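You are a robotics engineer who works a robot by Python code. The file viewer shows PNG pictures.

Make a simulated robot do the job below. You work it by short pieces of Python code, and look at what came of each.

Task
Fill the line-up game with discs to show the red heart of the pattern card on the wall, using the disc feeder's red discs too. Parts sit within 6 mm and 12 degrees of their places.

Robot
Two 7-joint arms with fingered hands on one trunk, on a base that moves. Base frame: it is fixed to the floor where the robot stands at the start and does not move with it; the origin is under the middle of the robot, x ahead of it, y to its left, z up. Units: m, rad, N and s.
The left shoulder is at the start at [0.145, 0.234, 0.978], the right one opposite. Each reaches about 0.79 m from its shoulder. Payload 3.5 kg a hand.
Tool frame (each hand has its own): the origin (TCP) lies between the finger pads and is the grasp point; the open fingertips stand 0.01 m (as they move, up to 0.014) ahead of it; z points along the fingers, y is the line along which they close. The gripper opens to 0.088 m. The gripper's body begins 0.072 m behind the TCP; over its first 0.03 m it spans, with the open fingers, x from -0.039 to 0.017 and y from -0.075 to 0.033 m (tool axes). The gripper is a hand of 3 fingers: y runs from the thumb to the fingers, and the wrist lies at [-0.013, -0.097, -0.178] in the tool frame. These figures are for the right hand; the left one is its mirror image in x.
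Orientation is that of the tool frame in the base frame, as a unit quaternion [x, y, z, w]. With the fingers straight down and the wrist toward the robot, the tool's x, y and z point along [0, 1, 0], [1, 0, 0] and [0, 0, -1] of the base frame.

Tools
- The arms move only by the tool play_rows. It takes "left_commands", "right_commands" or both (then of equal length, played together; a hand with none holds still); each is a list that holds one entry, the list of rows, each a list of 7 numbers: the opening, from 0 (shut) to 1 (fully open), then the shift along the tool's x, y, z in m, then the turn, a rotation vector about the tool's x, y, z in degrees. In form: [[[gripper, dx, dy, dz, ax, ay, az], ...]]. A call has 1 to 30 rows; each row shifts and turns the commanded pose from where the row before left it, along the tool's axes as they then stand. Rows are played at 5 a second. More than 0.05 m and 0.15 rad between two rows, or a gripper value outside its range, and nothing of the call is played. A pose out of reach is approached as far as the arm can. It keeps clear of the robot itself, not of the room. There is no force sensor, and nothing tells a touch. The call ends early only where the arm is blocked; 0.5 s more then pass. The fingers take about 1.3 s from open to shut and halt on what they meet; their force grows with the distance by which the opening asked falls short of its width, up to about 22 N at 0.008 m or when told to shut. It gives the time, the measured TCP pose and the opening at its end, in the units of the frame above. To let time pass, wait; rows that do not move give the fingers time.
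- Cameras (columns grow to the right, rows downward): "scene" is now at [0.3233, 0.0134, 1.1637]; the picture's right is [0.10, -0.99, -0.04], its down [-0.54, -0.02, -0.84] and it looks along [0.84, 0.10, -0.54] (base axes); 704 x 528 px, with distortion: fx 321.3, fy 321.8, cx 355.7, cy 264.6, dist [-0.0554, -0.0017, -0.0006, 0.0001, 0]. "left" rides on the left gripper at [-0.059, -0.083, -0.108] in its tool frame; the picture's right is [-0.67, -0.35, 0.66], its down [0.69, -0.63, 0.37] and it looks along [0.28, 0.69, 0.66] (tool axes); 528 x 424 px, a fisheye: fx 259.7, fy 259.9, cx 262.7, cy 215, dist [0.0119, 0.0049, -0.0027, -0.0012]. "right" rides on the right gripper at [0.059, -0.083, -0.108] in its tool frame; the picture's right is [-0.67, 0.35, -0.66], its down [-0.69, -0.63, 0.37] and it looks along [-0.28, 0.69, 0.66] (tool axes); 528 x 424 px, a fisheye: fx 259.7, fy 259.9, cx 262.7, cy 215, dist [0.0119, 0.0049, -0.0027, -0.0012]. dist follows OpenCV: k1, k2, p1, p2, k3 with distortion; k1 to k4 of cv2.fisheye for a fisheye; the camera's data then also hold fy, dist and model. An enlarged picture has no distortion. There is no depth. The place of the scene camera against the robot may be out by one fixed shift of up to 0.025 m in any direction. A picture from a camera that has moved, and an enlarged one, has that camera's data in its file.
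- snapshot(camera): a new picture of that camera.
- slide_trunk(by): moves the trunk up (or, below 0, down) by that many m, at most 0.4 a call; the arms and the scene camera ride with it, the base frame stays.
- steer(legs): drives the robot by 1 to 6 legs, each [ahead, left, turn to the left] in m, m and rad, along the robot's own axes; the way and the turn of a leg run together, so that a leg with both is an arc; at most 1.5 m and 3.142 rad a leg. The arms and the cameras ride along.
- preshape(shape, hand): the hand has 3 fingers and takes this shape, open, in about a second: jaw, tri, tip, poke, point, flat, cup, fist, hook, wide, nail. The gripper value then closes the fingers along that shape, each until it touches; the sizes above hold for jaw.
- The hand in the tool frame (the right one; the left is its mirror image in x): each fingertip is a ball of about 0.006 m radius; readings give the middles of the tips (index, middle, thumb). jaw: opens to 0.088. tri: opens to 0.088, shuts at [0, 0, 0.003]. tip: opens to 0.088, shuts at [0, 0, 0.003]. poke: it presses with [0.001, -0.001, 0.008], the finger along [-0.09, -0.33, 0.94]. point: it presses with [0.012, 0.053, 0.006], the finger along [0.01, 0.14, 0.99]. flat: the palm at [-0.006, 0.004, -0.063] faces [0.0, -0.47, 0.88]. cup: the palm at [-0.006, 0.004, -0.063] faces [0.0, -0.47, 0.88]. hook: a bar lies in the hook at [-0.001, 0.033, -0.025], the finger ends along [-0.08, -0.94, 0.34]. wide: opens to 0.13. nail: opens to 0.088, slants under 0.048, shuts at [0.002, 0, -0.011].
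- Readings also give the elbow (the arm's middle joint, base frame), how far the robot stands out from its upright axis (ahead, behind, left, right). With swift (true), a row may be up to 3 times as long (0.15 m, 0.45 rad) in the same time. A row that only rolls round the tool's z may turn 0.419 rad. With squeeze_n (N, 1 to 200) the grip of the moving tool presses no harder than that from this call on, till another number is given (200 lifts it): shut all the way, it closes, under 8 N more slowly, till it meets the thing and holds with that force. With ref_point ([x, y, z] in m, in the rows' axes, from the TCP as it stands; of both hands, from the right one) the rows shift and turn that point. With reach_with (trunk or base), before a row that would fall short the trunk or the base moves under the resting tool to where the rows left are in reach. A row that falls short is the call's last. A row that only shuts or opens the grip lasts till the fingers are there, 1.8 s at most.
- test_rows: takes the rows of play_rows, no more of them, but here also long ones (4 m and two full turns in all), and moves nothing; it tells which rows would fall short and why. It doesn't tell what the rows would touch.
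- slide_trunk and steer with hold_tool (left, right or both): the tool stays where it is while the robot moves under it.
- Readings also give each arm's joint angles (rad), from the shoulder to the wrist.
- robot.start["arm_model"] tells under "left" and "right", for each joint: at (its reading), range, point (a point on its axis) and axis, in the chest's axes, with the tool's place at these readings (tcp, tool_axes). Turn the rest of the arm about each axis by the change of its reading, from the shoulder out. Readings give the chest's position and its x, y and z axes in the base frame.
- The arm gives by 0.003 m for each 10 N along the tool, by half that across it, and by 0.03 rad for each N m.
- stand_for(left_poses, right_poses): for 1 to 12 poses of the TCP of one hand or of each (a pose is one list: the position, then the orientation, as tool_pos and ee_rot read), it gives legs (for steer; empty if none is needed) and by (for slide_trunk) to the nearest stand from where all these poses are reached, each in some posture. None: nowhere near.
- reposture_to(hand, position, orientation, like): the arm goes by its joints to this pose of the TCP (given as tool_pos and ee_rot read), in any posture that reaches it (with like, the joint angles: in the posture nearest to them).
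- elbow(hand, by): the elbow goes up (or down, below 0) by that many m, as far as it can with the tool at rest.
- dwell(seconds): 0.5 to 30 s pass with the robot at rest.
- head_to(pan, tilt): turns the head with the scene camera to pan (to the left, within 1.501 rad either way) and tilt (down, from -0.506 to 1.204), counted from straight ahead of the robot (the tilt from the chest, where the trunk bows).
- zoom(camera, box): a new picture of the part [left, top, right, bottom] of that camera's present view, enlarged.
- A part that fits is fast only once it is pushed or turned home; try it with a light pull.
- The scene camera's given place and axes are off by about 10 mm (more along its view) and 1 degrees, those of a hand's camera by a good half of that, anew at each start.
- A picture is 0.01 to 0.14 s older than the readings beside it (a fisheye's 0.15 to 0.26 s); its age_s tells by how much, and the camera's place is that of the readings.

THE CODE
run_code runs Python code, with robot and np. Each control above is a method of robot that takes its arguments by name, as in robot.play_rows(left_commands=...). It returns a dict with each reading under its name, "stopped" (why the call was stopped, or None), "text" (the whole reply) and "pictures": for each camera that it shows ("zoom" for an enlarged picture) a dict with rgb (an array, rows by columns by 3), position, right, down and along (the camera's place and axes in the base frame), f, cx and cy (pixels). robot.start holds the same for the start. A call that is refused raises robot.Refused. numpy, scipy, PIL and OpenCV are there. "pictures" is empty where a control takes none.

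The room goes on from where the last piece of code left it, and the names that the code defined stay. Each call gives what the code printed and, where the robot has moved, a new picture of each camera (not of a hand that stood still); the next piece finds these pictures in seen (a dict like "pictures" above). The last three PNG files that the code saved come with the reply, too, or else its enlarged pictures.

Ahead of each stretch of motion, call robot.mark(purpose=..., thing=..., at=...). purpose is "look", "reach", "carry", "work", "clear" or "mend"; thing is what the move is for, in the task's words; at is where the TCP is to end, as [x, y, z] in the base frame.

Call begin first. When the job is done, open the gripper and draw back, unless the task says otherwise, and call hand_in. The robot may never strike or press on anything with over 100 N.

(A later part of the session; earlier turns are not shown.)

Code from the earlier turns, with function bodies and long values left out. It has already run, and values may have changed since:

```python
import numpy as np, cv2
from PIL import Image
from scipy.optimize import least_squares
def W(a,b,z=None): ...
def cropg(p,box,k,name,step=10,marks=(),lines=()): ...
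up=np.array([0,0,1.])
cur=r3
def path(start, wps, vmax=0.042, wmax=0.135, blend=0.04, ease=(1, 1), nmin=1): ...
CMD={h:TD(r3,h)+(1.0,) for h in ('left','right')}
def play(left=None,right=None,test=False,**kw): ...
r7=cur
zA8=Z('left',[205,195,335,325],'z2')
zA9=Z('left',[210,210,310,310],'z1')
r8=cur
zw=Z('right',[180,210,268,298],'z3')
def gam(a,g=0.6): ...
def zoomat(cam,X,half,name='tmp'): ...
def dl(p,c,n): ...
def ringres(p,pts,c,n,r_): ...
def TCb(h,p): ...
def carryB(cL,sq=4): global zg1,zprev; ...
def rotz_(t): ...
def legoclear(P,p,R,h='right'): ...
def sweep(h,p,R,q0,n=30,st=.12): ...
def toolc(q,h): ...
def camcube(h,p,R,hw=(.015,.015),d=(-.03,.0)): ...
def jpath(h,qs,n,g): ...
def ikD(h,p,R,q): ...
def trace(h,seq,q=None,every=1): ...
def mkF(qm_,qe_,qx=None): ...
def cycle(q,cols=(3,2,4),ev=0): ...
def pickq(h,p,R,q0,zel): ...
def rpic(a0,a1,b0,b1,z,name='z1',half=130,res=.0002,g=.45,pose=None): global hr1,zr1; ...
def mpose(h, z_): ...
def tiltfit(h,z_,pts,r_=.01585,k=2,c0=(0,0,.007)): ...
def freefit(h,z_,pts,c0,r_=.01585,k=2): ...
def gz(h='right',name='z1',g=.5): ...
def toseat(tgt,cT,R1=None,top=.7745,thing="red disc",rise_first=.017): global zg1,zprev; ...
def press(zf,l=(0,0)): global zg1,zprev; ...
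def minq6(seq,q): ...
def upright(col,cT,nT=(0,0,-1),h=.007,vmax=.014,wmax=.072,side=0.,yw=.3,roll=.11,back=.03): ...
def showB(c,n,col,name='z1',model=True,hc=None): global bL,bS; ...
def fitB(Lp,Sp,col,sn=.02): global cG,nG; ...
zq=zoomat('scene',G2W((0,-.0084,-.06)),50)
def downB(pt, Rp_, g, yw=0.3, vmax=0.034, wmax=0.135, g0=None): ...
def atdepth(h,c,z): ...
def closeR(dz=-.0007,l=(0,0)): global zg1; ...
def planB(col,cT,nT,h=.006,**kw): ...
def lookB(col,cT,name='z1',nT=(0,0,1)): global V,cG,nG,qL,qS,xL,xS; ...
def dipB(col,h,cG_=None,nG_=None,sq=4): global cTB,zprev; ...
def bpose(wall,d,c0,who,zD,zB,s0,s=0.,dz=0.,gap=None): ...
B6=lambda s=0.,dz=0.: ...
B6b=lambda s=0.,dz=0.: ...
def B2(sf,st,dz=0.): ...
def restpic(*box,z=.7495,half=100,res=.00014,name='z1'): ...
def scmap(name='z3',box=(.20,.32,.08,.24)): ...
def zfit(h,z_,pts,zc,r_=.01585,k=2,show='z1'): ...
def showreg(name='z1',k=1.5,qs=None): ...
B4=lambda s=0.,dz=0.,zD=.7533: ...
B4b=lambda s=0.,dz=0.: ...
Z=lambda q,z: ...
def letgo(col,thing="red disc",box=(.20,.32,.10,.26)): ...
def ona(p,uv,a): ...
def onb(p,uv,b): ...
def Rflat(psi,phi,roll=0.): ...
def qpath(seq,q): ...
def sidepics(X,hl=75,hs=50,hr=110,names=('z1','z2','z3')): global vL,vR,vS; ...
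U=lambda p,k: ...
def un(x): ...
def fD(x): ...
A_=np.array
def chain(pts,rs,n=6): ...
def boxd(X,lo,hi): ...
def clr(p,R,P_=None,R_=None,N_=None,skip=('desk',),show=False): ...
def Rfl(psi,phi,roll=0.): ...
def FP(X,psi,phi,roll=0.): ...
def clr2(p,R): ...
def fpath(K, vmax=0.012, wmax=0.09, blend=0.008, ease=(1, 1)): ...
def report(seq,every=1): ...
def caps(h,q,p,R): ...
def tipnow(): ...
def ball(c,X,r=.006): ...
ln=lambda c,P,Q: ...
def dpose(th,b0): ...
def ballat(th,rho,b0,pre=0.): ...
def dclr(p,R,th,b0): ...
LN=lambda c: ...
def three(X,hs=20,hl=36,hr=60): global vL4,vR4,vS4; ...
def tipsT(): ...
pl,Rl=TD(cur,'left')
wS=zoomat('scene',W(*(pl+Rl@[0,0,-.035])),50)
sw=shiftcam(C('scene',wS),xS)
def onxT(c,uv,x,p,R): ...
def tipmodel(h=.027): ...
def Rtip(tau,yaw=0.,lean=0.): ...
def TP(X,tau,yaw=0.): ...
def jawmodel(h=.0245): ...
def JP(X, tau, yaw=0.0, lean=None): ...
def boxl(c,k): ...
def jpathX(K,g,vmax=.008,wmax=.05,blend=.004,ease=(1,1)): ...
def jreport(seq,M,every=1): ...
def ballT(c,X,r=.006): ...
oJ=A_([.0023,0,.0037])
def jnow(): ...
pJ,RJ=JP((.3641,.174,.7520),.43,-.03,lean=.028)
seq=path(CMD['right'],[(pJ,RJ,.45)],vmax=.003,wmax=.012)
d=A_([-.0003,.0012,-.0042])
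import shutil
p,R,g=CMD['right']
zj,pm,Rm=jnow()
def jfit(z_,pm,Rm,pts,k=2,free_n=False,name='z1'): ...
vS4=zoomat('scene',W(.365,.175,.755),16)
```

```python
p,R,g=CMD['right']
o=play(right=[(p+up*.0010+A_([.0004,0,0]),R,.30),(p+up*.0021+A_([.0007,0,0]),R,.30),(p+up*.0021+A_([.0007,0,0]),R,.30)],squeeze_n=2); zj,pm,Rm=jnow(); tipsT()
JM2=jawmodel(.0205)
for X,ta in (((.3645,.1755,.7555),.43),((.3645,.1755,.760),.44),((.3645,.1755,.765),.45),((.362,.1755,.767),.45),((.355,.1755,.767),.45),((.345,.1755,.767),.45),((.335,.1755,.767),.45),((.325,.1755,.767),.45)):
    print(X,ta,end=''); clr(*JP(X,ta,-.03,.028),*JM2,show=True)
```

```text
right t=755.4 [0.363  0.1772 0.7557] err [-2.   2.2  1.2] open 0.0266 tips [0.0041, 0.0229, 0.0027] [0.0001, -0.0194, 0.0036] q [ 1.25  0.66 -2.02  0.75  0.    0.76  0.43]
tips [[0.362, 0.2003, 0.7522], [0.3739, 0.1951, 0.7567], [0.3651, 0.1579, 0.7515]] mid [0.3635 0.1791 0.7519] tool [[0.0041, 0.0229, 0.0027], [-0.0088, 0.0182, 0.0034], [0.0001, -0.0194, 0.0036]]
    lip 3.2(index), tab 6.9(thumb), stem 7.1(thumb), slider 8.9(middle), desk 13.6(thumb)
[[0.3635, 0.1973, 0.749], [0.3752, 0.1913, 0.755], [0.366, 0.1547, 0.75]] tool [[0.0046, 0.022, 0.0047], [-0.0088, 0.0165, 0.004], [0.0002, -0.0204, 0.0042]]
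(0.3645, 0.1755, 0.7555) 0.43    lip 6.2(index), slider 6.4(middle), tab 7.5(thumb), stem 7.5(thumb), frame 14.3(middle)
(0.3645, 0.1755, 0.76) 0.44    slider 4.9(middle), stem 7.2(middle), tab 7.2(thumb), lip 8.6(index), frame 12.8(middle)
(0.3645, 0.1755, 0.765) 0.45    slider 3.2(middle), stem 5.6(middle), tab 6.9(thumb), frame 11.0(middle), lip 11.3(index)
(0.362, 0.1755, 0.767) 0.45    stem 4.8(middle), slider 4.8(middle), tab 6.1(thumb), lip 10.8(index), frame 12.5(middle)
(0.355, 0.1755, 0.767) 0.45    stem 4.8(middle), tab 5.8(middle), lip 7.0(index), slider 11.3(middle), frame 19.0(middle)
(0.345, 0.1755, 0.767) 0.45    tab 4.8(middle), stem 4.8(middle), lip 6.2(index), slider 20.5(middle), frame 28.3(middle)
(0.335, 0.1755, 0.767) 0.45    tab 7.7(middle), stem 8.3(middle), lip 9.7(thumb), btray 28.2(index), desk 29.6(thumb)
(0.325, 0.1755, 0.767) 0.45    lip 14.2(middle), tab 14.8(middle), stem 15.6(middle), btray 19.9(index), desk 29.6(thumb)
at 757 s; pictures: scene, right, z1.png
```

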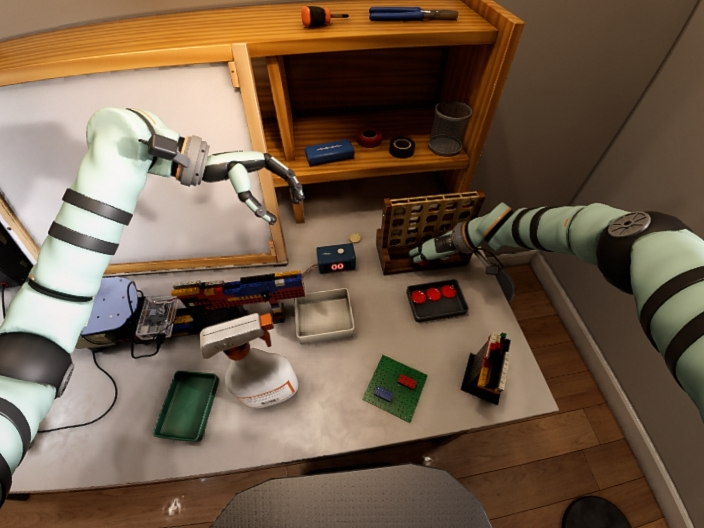

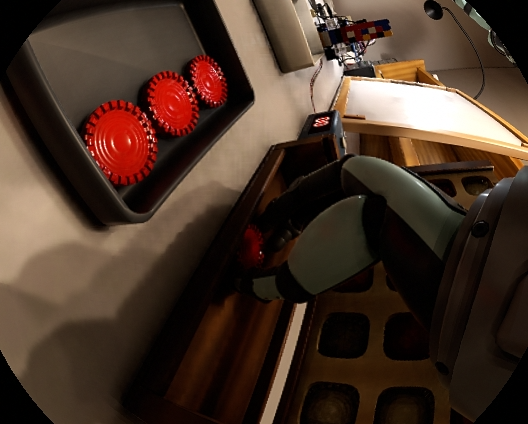

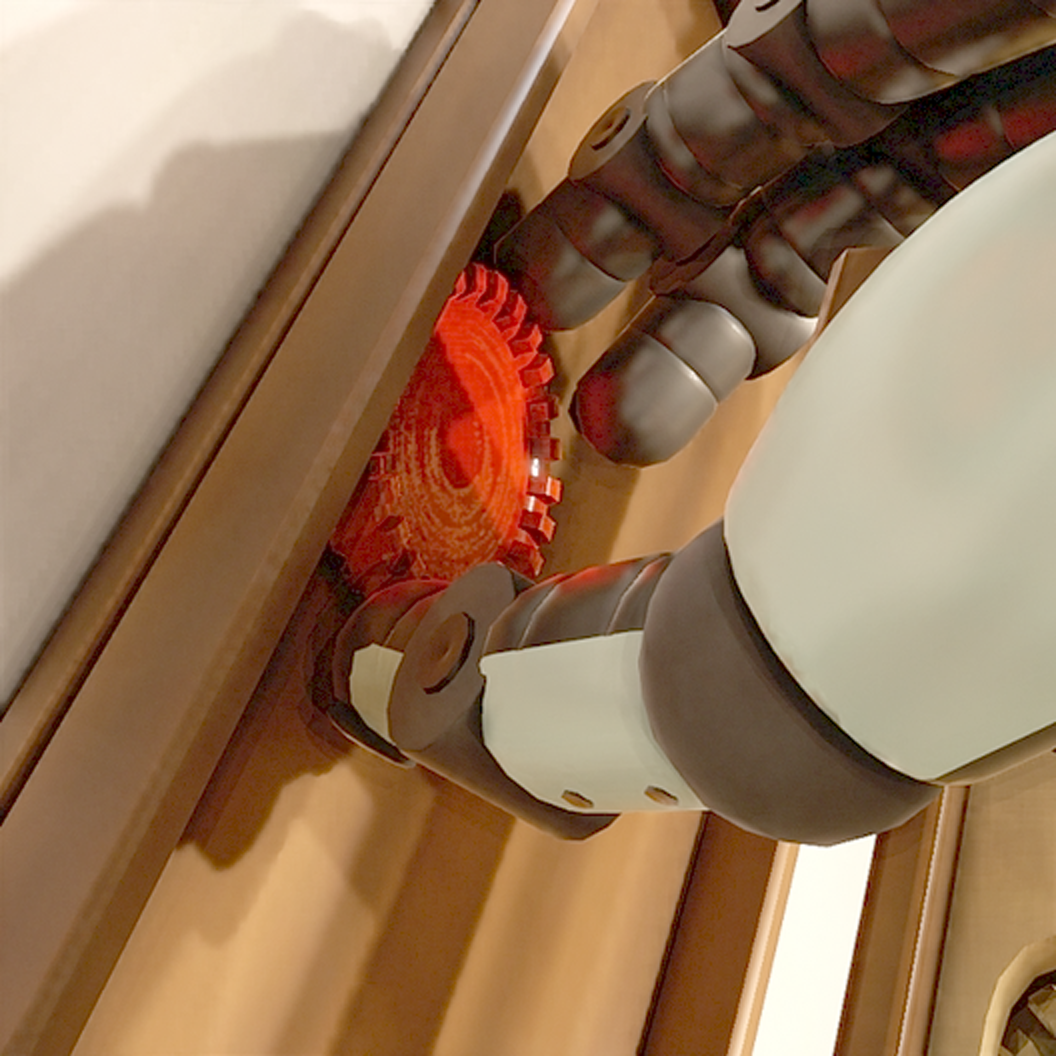

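```python
p,R,g=CMD['right']; X0=p+R@oJ; print(np.round(X0,4))
robot.mark(purpose='mend',thing='red disc: lift it out of the catch tray onto the desk',at=[float(v) for v in W(*(A_([.3205,.215,.749])-R@oJ))])
seq=[(p+up*dz+A_([da,db,0]),R,.30) for dz,da,db in ((.0012,.0002,0),(.0032,.0003,.0002),(.0062,.0003,.0005),(.0098,.0002,.0008),(.0135,0,.001),(.0165,-.0005,.001),(.0178,-.001,.001))]
o=play(right=seq,squeeze_n=2); zj,pm,Rm=jnow(); shutil.copy('z1.png','z2.png')
t=A_(cur['right_fingertips']); held=t[0,1]-t[2,1]>.0413; print('gap',t[0,1]-t[2,1],held)
if held:
    p,R,g=CMD['right']
    seq=path(CMD['right'],[(A_([.335,.1765,.768])-R@oJ,R,.30),(A_([.3205,.192,.764])-R@oJ,R,.30),(A_([.3205,.212,.7555])-R@oJ,R,.30)],vmax=.0075,blend=.005)
    jreport(seq,JM2,3)
    o=play(right=seq,squeeze_n=2)
    z_=zoomat('right',W(.32,.212,.75),70); Image.fromarray(cv2.resize(gam(z_['rgb'],.45),None,fx=2,fy=2,interpolation=cv2.INTER_CUBIC)).save('z1.png'); print(cur['right_fingertips'])
```

```text
[0.3645 0.1752 0.7502]
right t=759.0 [0.3654 0.1762 0.7724] err [1.3 0.1 0.1] open 0.0263 tips [0.0052, 0.0192, 0.0035] [-0.0005, -0.0191, 0.0026] q [ 1.3   0.72 -2.03  0.85  0.    0.7   0.47]
tips [[0.3626, 0.1954, 0.7665], [0.3755, 0.1947, 0.773], [0.3664, 0.1569, 0.7686]] mid [0.3645 0.1762 0.7675] tool [[0.0052, 0.0192, 0.0035], [-0.0093, 0.019, 0.0029], [-0.0005, -0.0191, 0.0026]]
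    slider 2.0(middle), stem 4.4(middle), tab 4.7(thumb), frame 9.8(middle), lip 12.7(index)
gap 0.0383 False
at 759 s; pictures: scene, right, z1.png, z2.png
```

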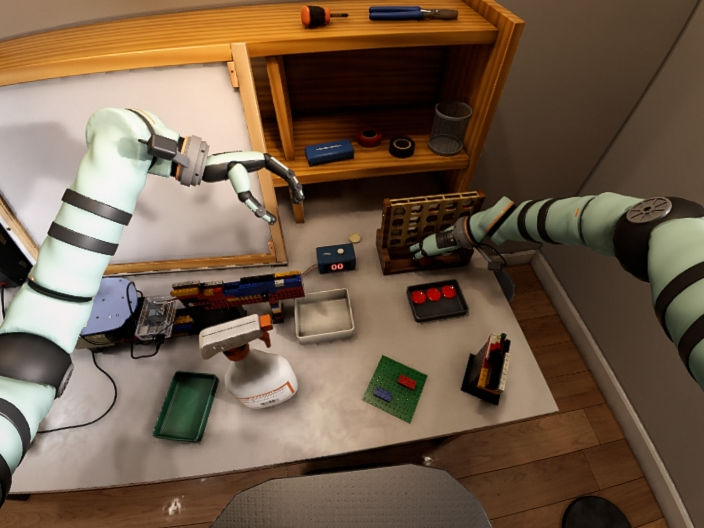

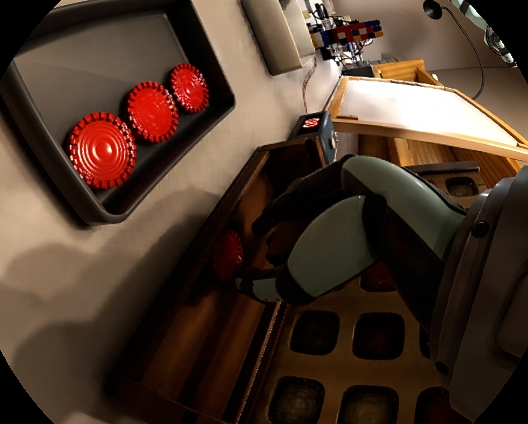

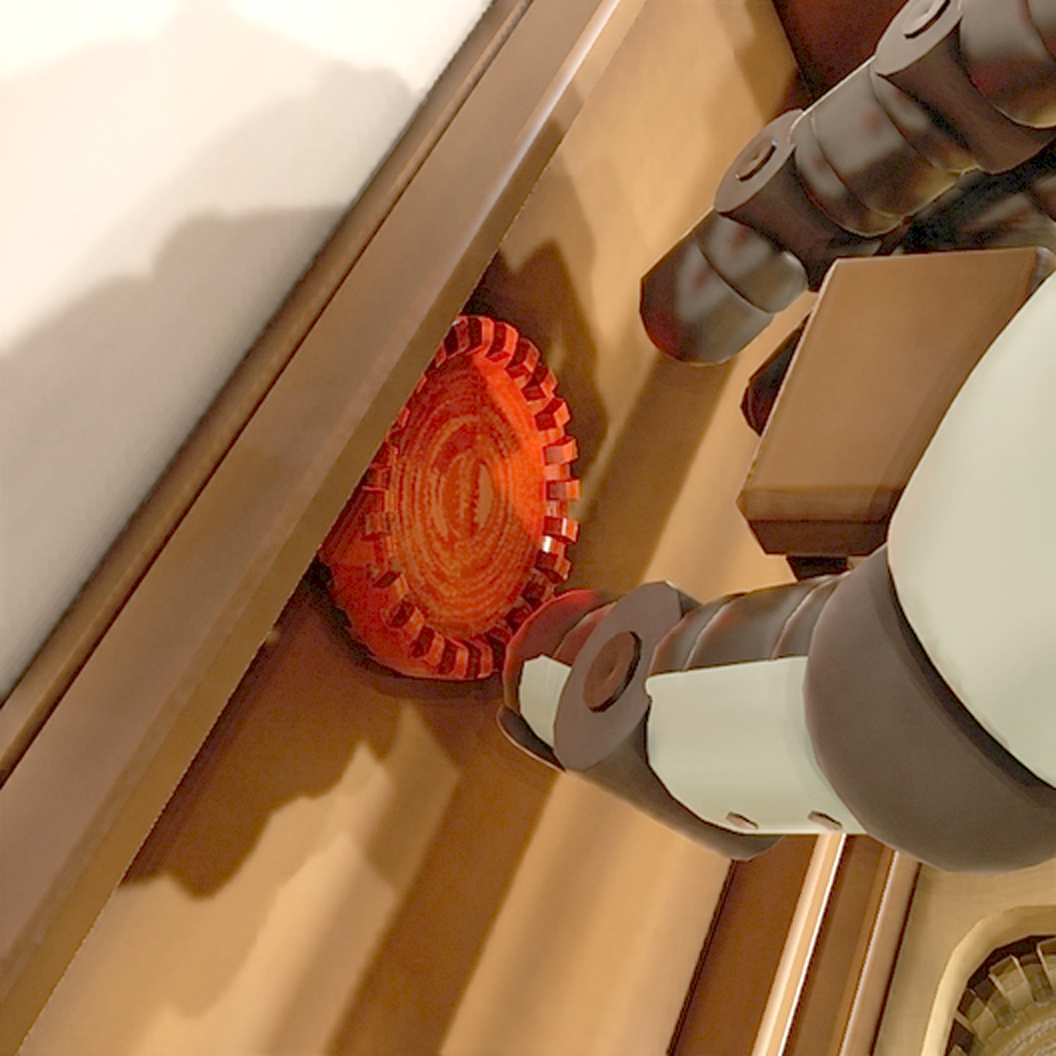

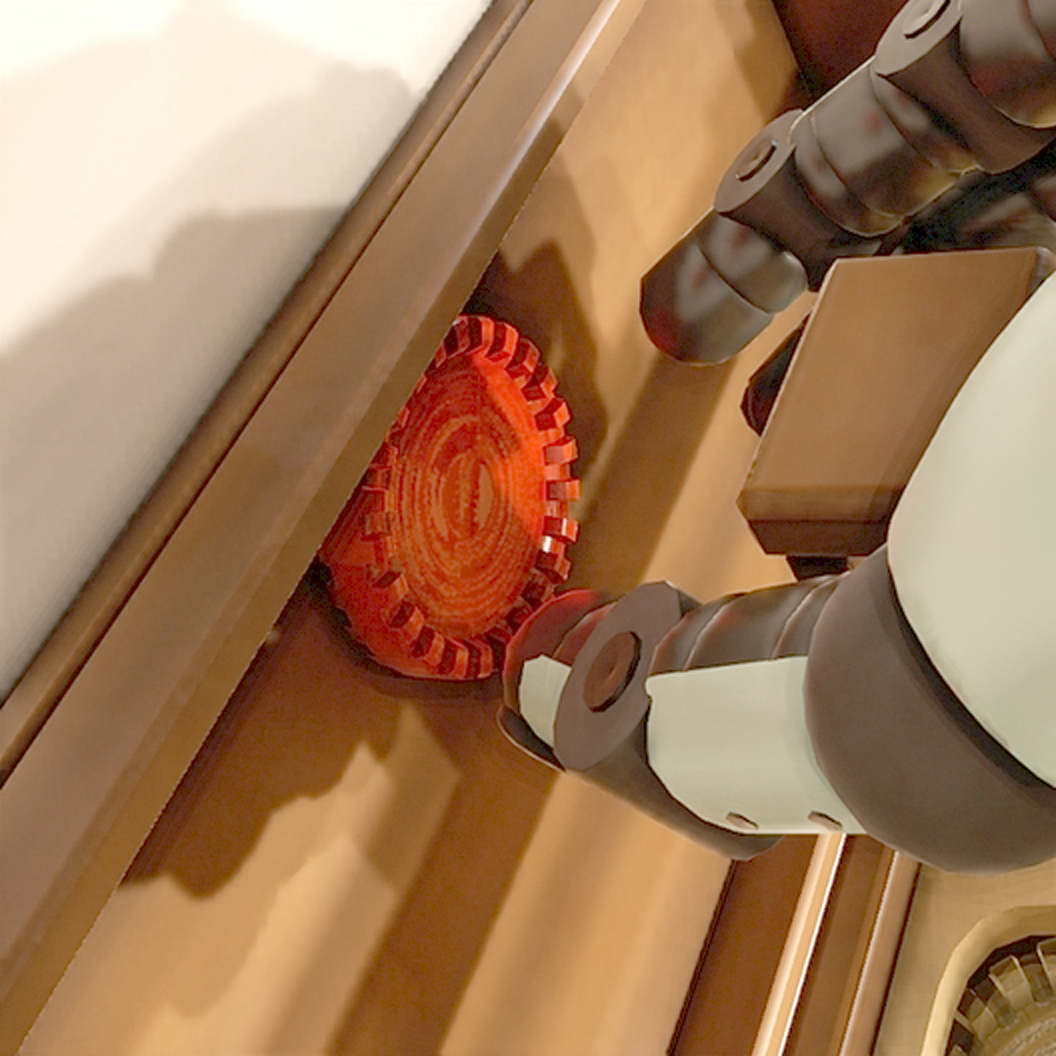

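```python
Image.fromarray(cropg(dict(rgb=gam(wS['rgb'],.55)),(320,230,590,480),4,None)).save('z1.png')
Image.fromarray(np.hstack([cv2.resize(gam(zq['rgb'],.55),(700,700)),cv2.resize(gam(zw['rgb'],.55),(700,700))])).save('z2.png')
Image.fromarray(np.hstack([cv2.resize(gam(zA8['rgb'],.55),(700,700)),cv2.resize(gam(zA9['rgb'],.55),(700,700))])).save('z3.png')
print(r8['left_fingertips'],r8['left_opening'],r7['left_fingertips'])
for n_,uv,x in (('i tip',(896,537),-.0046),('i nail a',(933,518),-.0046),('i nail b',(930,565),-.0046),('t tip',(665,727),0),('t nail a',(630,760),0),('t nail b',(677,775),0)):
    print(n_,np.round(onxT(sw,U(uv,1.7),x,pl,Rl),4))
```

```text
[[-0.0032, 0.0026, -0.0114], [0.0071, -0.0019, -0.0474], [-0.0019, -0.0054, -0.0121]] 0.0 [[-0.0004, 0.0266, -0.0109], [0.0077, -0.0032, -0.0403], [-0.0001, -0.0286, -0.0114]]
i tip [-0.0046  0.0296  0.0036]
i nail a [-0.0046  0.0376  0.0051]
i nail b [-0.0046  0.0312  0.0106]
t tip [ 0.     -0.0229  0.0033]
t nail a [ 0.     -0.0312  0.0038]
t nail b [ 0.     -0.0268  0.0102]
at 759 s; pictures: z1.png, z2.png, z3.png
```

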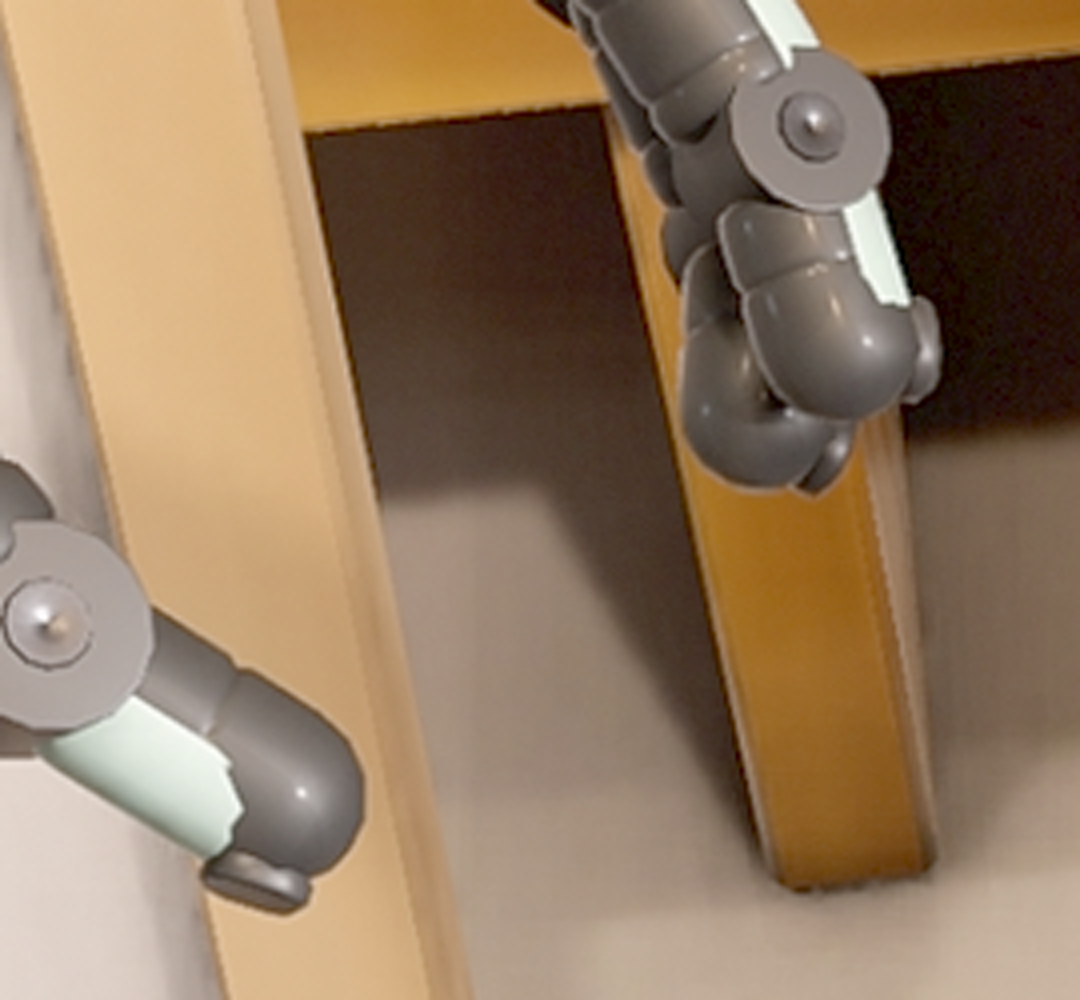

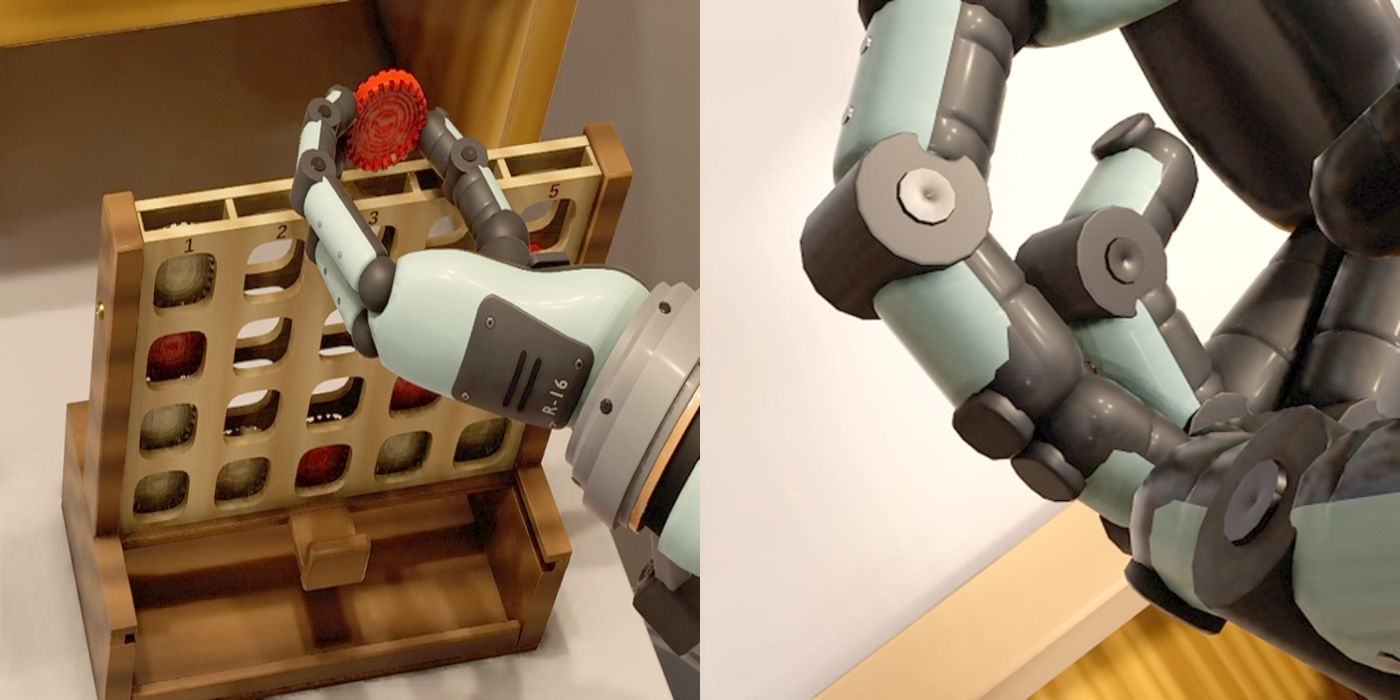

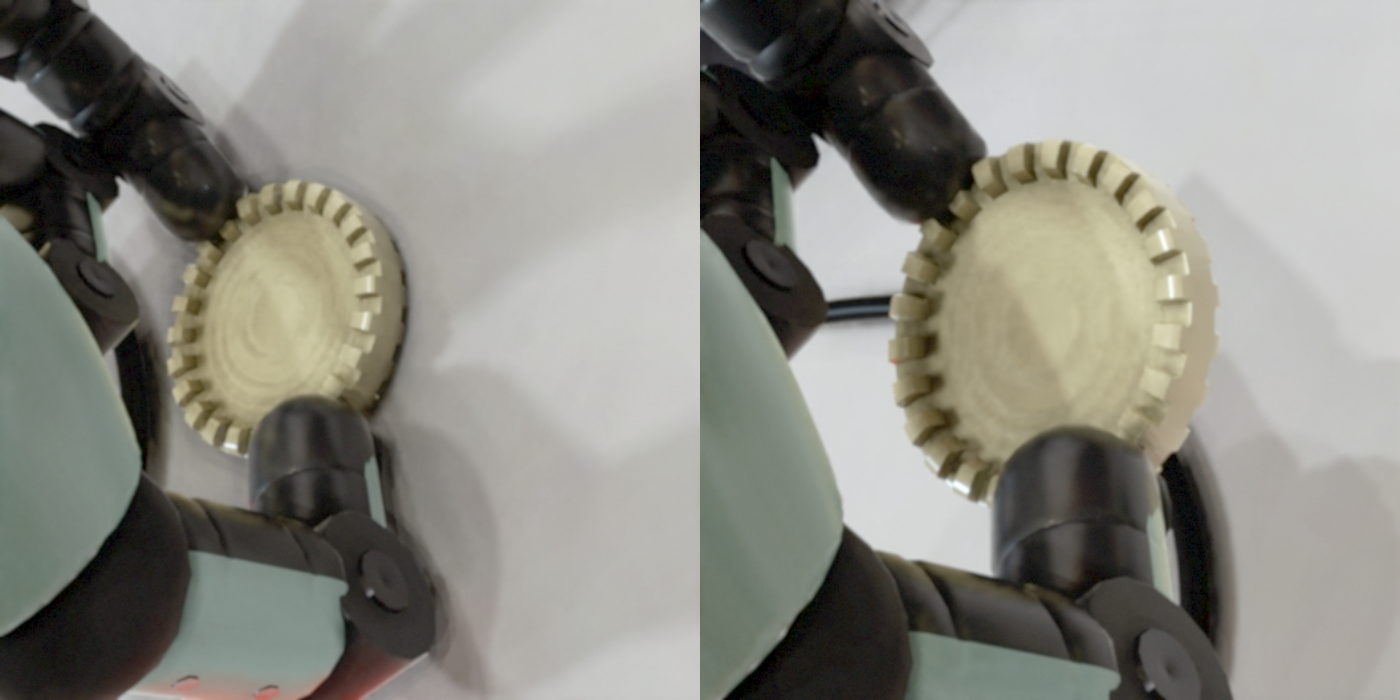

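```python
cJ,nJ=jfit(zj,pm,Rm,[(470,314),(497,318),(522,337),(545,365),(563,402),(577,445),(580,488),(578,530),(570,570),(490,675),(462,677),(433,668),(408,647),(388,617),(372,578),(364,530),(363,490)])
q_=TCb('right',zj); P_=[U(p_,2) for p_ in [(470,314),(497,318),(522,337),(545,365),(563,402),(577,445),(580,488),(578,530),(570,570),(490,675),(462,677),(433,668),(408,647),(388,617),(372,578),(364,530),(363,490)]]
for zt_ in (.7485,.7500,.7510):
    so2=least_squares(lambda x:ringres(q_,P_,Rm.T@(A_([x[0],x[1],zt_])-pm),Rm.T@up,.0158),[.365,.175],x_scale=1e-3,loss='soft_l1'); print(zt_,np.round(so2.x,4),np.sqrt((so2.fun**2).mean()))
for ta in (.43,.48,.53):
    for X in ((.3665,.177,.7505),(.3665,.177,.760),(.3650,.177,.766),(.362,.177,.768)):
        print(ta,X,end=''); clr(*JP(X,ta,-.03,.045),*jawmodel(.021),show=True)
```

```text
top centre tool [11.  -4.9 16.4] desk [0.362  0.1717 0.7517] n [-0.  0.  1.] rms 1.19 ball heights [14.8 21.3 16.9] radii [23.7 26.6 15.4]
0.7485 [0.3655 0.1744] 2.7845966370021196
0.75 [0.3637 0.1731] 1.939924956907376
0.751 [0.3627 0.1723] 1.4263639149460654
0.43 (0.3665, 0.177, 0.7505)    lip 5.5(index), slider 6.2(middle), tab 7.1(thumb), stem 7.2(thumb), desk 12.7(thumb)
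0.43 (0.3665, 0.177, 0.76)    slider 2.7(middle), stem 6.5(thumb), tab 6.5(thumb), frame 10.5(middle), lip 10.6(index)
0.43 (0.365, 0.177, 0.766)    slider 1.9(middle), stem 5.8(thumb), tab 6.0(thumb), frame 9.7(middle), lip 12.6(index)
0.43 (0.362, 0.177, 0.768)    slider 4.0(middle), stem 5.0(thumb), tab 5.1(thumb), frame 11.8(middle), lip 11.8(index)
0.48 (0.3665, 0.177, 0.7505)    lip 4.9(index), tab 7.4(thumb), slider 7.5(middle), stem 7.5(thumb), desk 12.5(thumb)
0.48 (0.3665, 0.177, 0.76)    slider 3.6(middle), tab 6.4(thumb), stem 6.4(thumb), lip 10.3(index), frame 11.5(middle)
0.48 (0.365, 0.177, 0.766)    slider 2.5(middle), stem 5.9(thumb), tab 6.0(thumb), frame 10.3(middle), lip 12.6(index)
0.48 (0.362, 0.177, 0.768)    slider 4.5(middle), stem 5.1(thumb), tab 5.1(thumb), lip 11.8(index), frame 12.3(middle)
0.53 (0.3665, 0.177, 0.7505)    lip 4.3(index), tab 7.8(thumb), stem 8.1(thumb), slider 8.7(middle), desk 12.4(thumb)
0.53 (0.3665, 0.177, 0.76)    slider 4.4(middle), tab 6.4(thumb), stem 6.5(thumb), lip 10.1(index), frame 12.4(middle)
0.53 (0.365, 0.177, 0.766)    slider 3.0(middle), stem 6.0(thumb), tab 6.0(thumb), frame 11.0(middle), lip 12.6(index)
0.53 (0.362, 0.177, 0.768)    slider 4.8(middle), stem 5.2(thumb), tab 5.2(thumb), lip 11.7(index), frame 12.8(middle)
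at 759 s; pictures: z1.png
```

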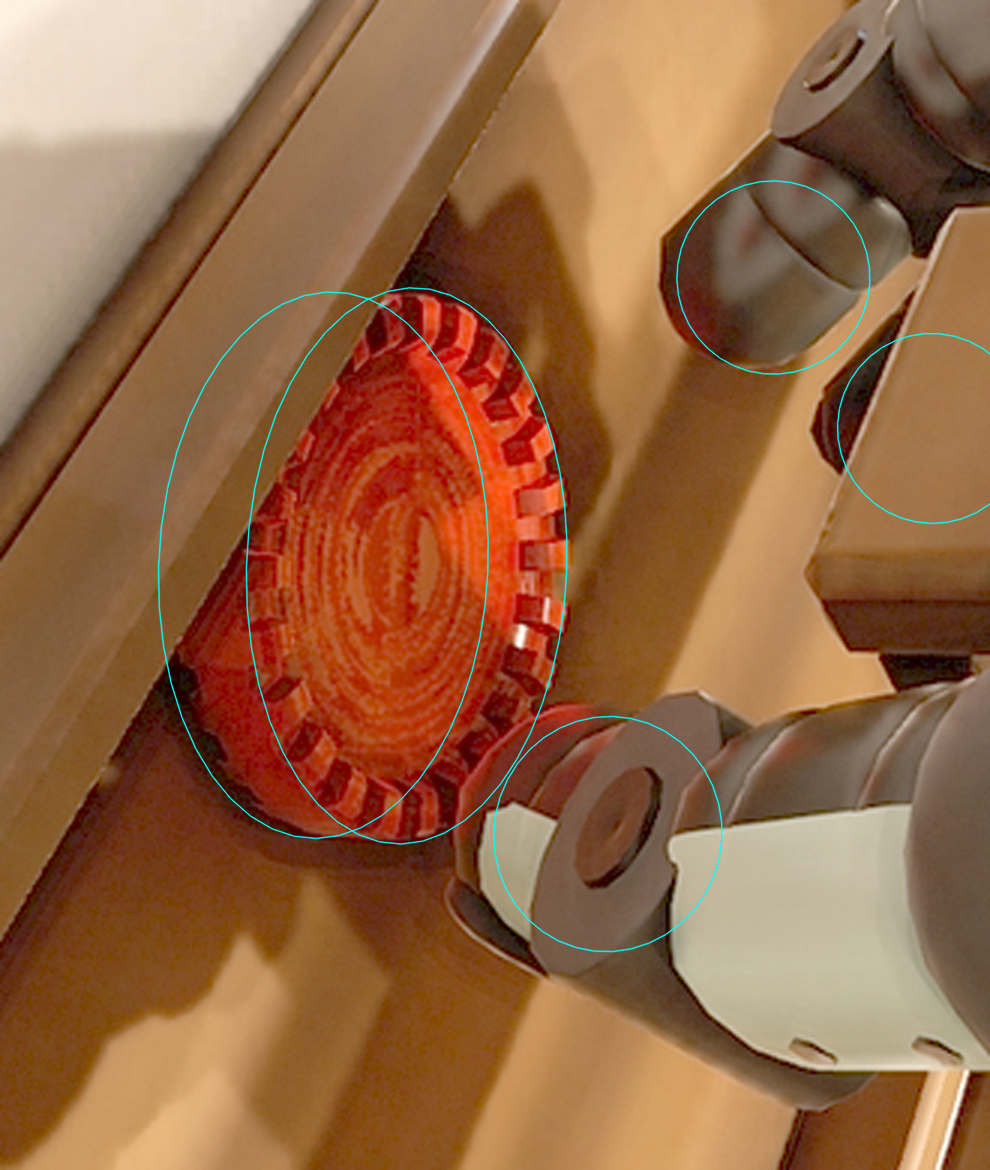

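```python
robot.mark(purpose='mend',thing='red disc in the catch tray: pinch it again',at=[float(v) for v in W(*JP((.364,.173,.7505),.47,-.03,.04)[0])])
p,R,g=CMD['right']; pJ,RJ=JP((.3638,.1728,.7535),.47,-.03,.04)
seq=[(p,R,.43)]+path((p,R,.43),[(pJ,RJ,.43)],vmax=.005,wmax=.02); print(len(seq))
o=play(right=seq,squeeze_n=2); zj,pm,Rm=jnow()
```

```text
6
right t=760.7 [0.3668 0.1737 0.7569] err [ 2.6  1.1 -0.9] open 0.0382 tips [0.0057, 0.0244, 0.0031] [-0.0001, -0.0252, 0.0018] q [ 1.23  0.69 -1.97  0.79  0.01  0.71  0.39]
tips [[0.3629, 0.1984, 0.7515], [0.3757, 0.1981, 0.7582], [0.3664, 0.1486, 0.7534]] mid [0.3646 0.1735 0.7524] tool [[0.0057, 0.0244, 0.0031], [-0.0088, 0.0246, 0.0029], [-0.0001, -0.0252, 0.0018]]
    lip 4.8(index), tab 7.4(middle), slider 7.8(middle), stem 10.2(middle), desk 13.7(thumb)
at 761 s; pictures: scene, right, z1.png
```

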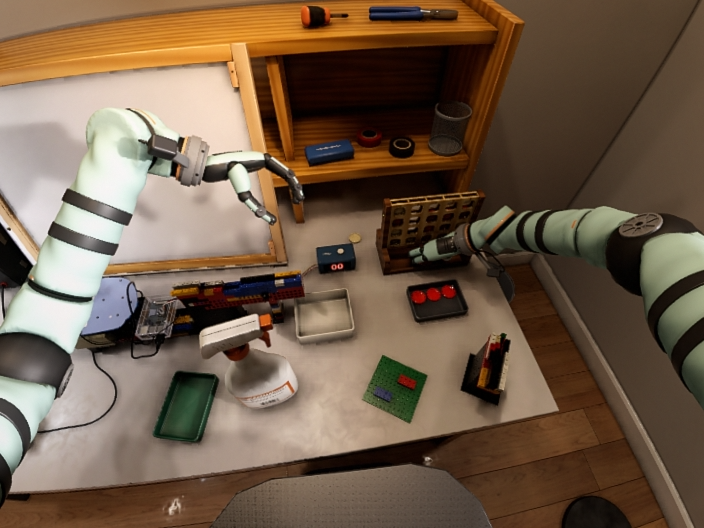

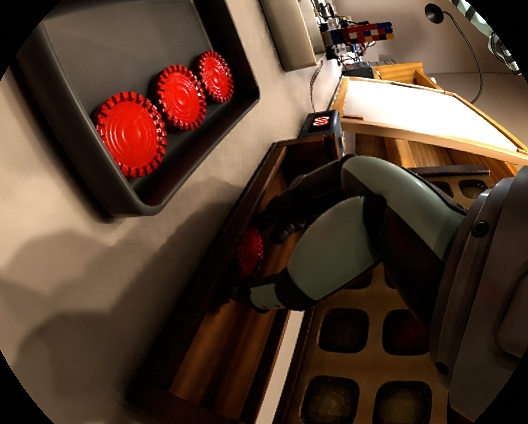

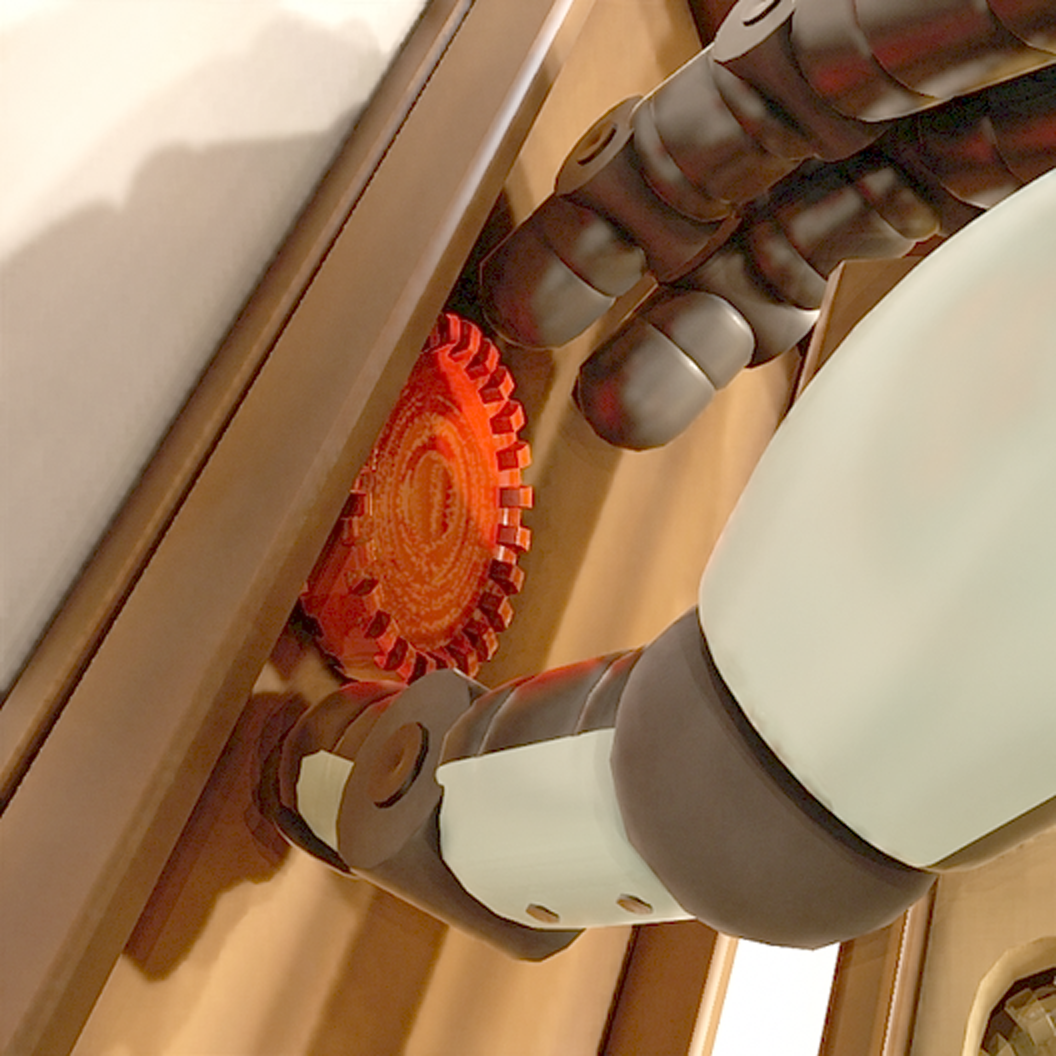

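```python
cJ,nJ=jfit(zj,pm,Rm,[(448,312),(472,322),(494,344),(511,375),(524,412),(531,453),(533,495),(531,538),(524,578),(512,615),(497,648),(478,672),(395,668),(375,640),(360,605),(346,560),(342,512)])
tipsT()
Image.fromarray(cropg(dict(rgb=gam(zj['rgb'],.4)),(90,300,250,460),6,None)).save('z2.png')
```

```text
top centre tool [ 5.  -2.3  2.2] desk [0.3625 0.1717 0.7516] n [-0. -0.  1.] rms 1.43 ball heights [-0.1  6.5  1.8] radii [26.7 29.5 23.4]
[[0.3619, 0.1985, 0.753], [0.3743, 0.1969, 0.759], [0.3649, 0.1481, 0.754]] tool [[0.0054, 0.0256, 0.0038], [-0.0085, 0.0246, 0.0041], [-0.0, -0.0246, 0.0032]]
at 764 s; pictures: scene, z1.png, z2.png
```

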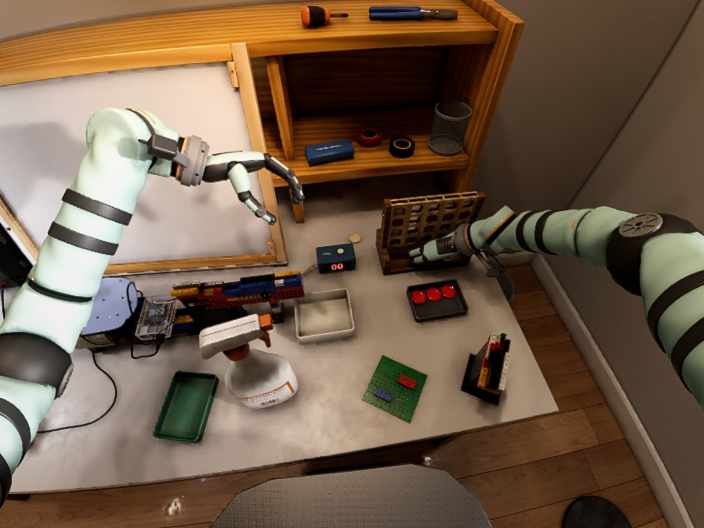

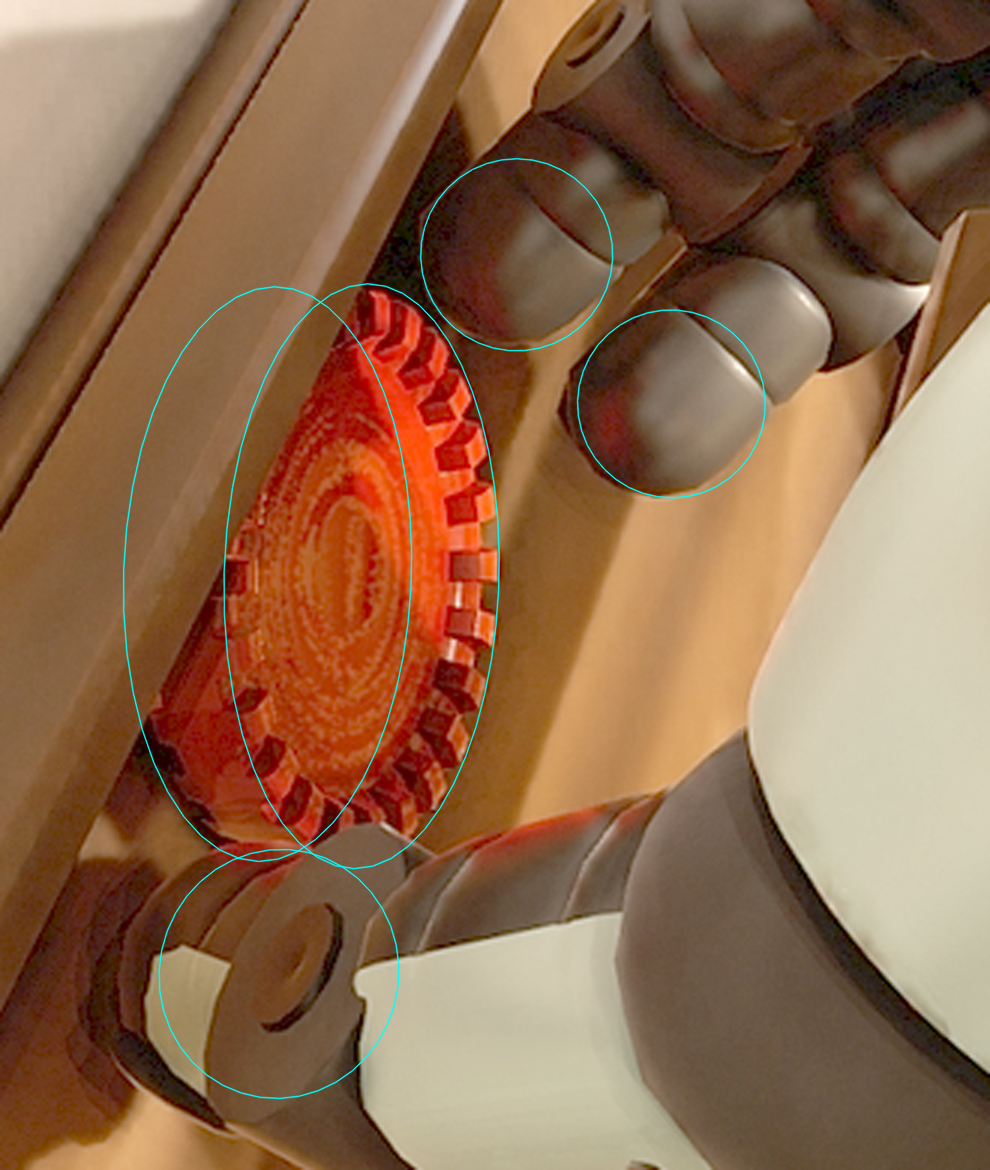

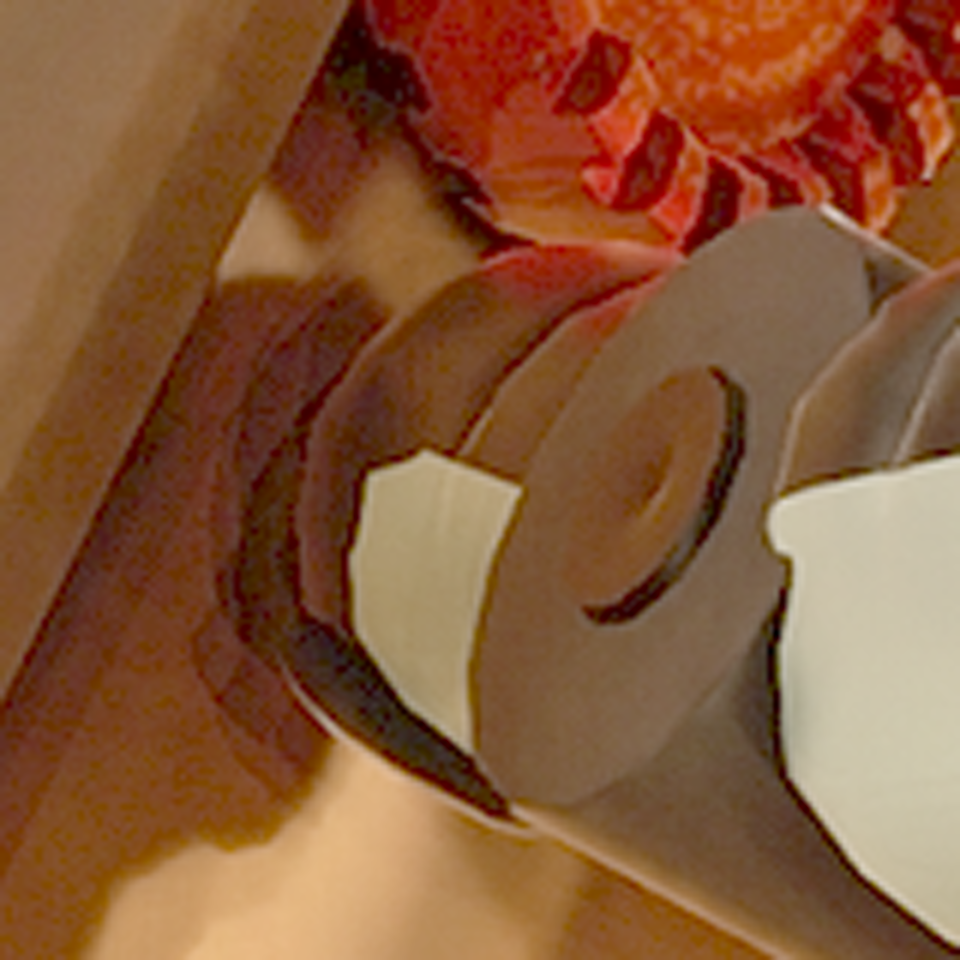

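```python
def gapR(): t=A_(cur['right_fingertips']); return t[0,1]-t[2,1]
p,R,g=CMD['right']; p=p+A_([-.0002,-.0005,-.0014])
o=play(right=[(p+up*.0006,R,g),(p,R,g),(p,R,.28),(p,R,.28),(p,R,.28)],squeeze_n=2); print(cur['right_fingertips'],gapR())
za_=robot.zoom(camera='right',box=[180,185,320,325])['pictures']['zoom']
seq=[(p+up*dz+A_([da,db,0]),R,.28) for dz,da,db in ((.0008,0,0),(.0024,0,0),(.005,0,.0005),(.0085,0,.0012),(.012,-.0003,.002),(.0145,-.001,.0027),(.0155,-.0018,.003))]
o=play(right=seq,squeeze_n=2); print(cur['right_fingertips'],gapR())
zb_=robot.zoom(camera='right',box=[180,185,320,325])['pictures']['zoom']
Image.fromarray(np.hstack([cv2.resize(gam(z['rgb'],.45),(800,800)) for z in (za_,zb_)])).save('z2.png')
if gapR()>.0408:
    robot.mark(purpose='mend',thing='red disc: carry it out of the catch tray onto the desk',at=[float(v) for v in W(*(A_([.3205,.212,.749])-R@oJ))])
    seq=path(CMD['right'],[(A_([.335,.1765,.768])-R@oJ,R,.28),(A_([.3205,.192,.764])-R@oJ,R,.28),(A_([.3205,.212,.7555])-R@oJ,R,.28)],vmax=.0075,blend=.005)
    o=play(right=seq,squeeze_n=2); print(cur['right_fingertips'],gapR())
    z_=zoomat('right',W(.32,.212,.75),70); Image.fromarray(cv2.resize(gam(z_['rgb'],.45),None,fx=2,fy=2,interpolation=cv2.INTER_CUBIC)).save('z1.png')
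```

```text
right t=768.6 [0.3654 0.174  0.7566] err [1.5 1.9 0.2] open 0.0284 tips [0.0051, 0.0214, 0.0034] [0.0002, -0.0212, 0.0017] q [ 1.23  0.7  -1.97  0.79  0.01  0.71  0.39]
[[0.0051, 0.0214, 0.0034], [-0.0092, 0.0184, 0.0032], [0.0002, -0.0212, 0.0017]] 0.0426
right t=770.6 [0.3636 0.175  0.7713] err [ 1.5 -0.1 -0.6] open 0.0264 tips [0.0054, 0.0179, 0.0029] [0.0009, -0.0197, 0.002] q [ 1.27  0.74 -1.98  0.89  0.01  0.66  0.42]
[[0.0054, 0.0179, 0.0029], [-0.0104, 0.0193, 0.0023], [0.0009, -0.0197, 0.002]] 0.037599999999999995
at 771 s; pictures: scene, right, z2.png
```

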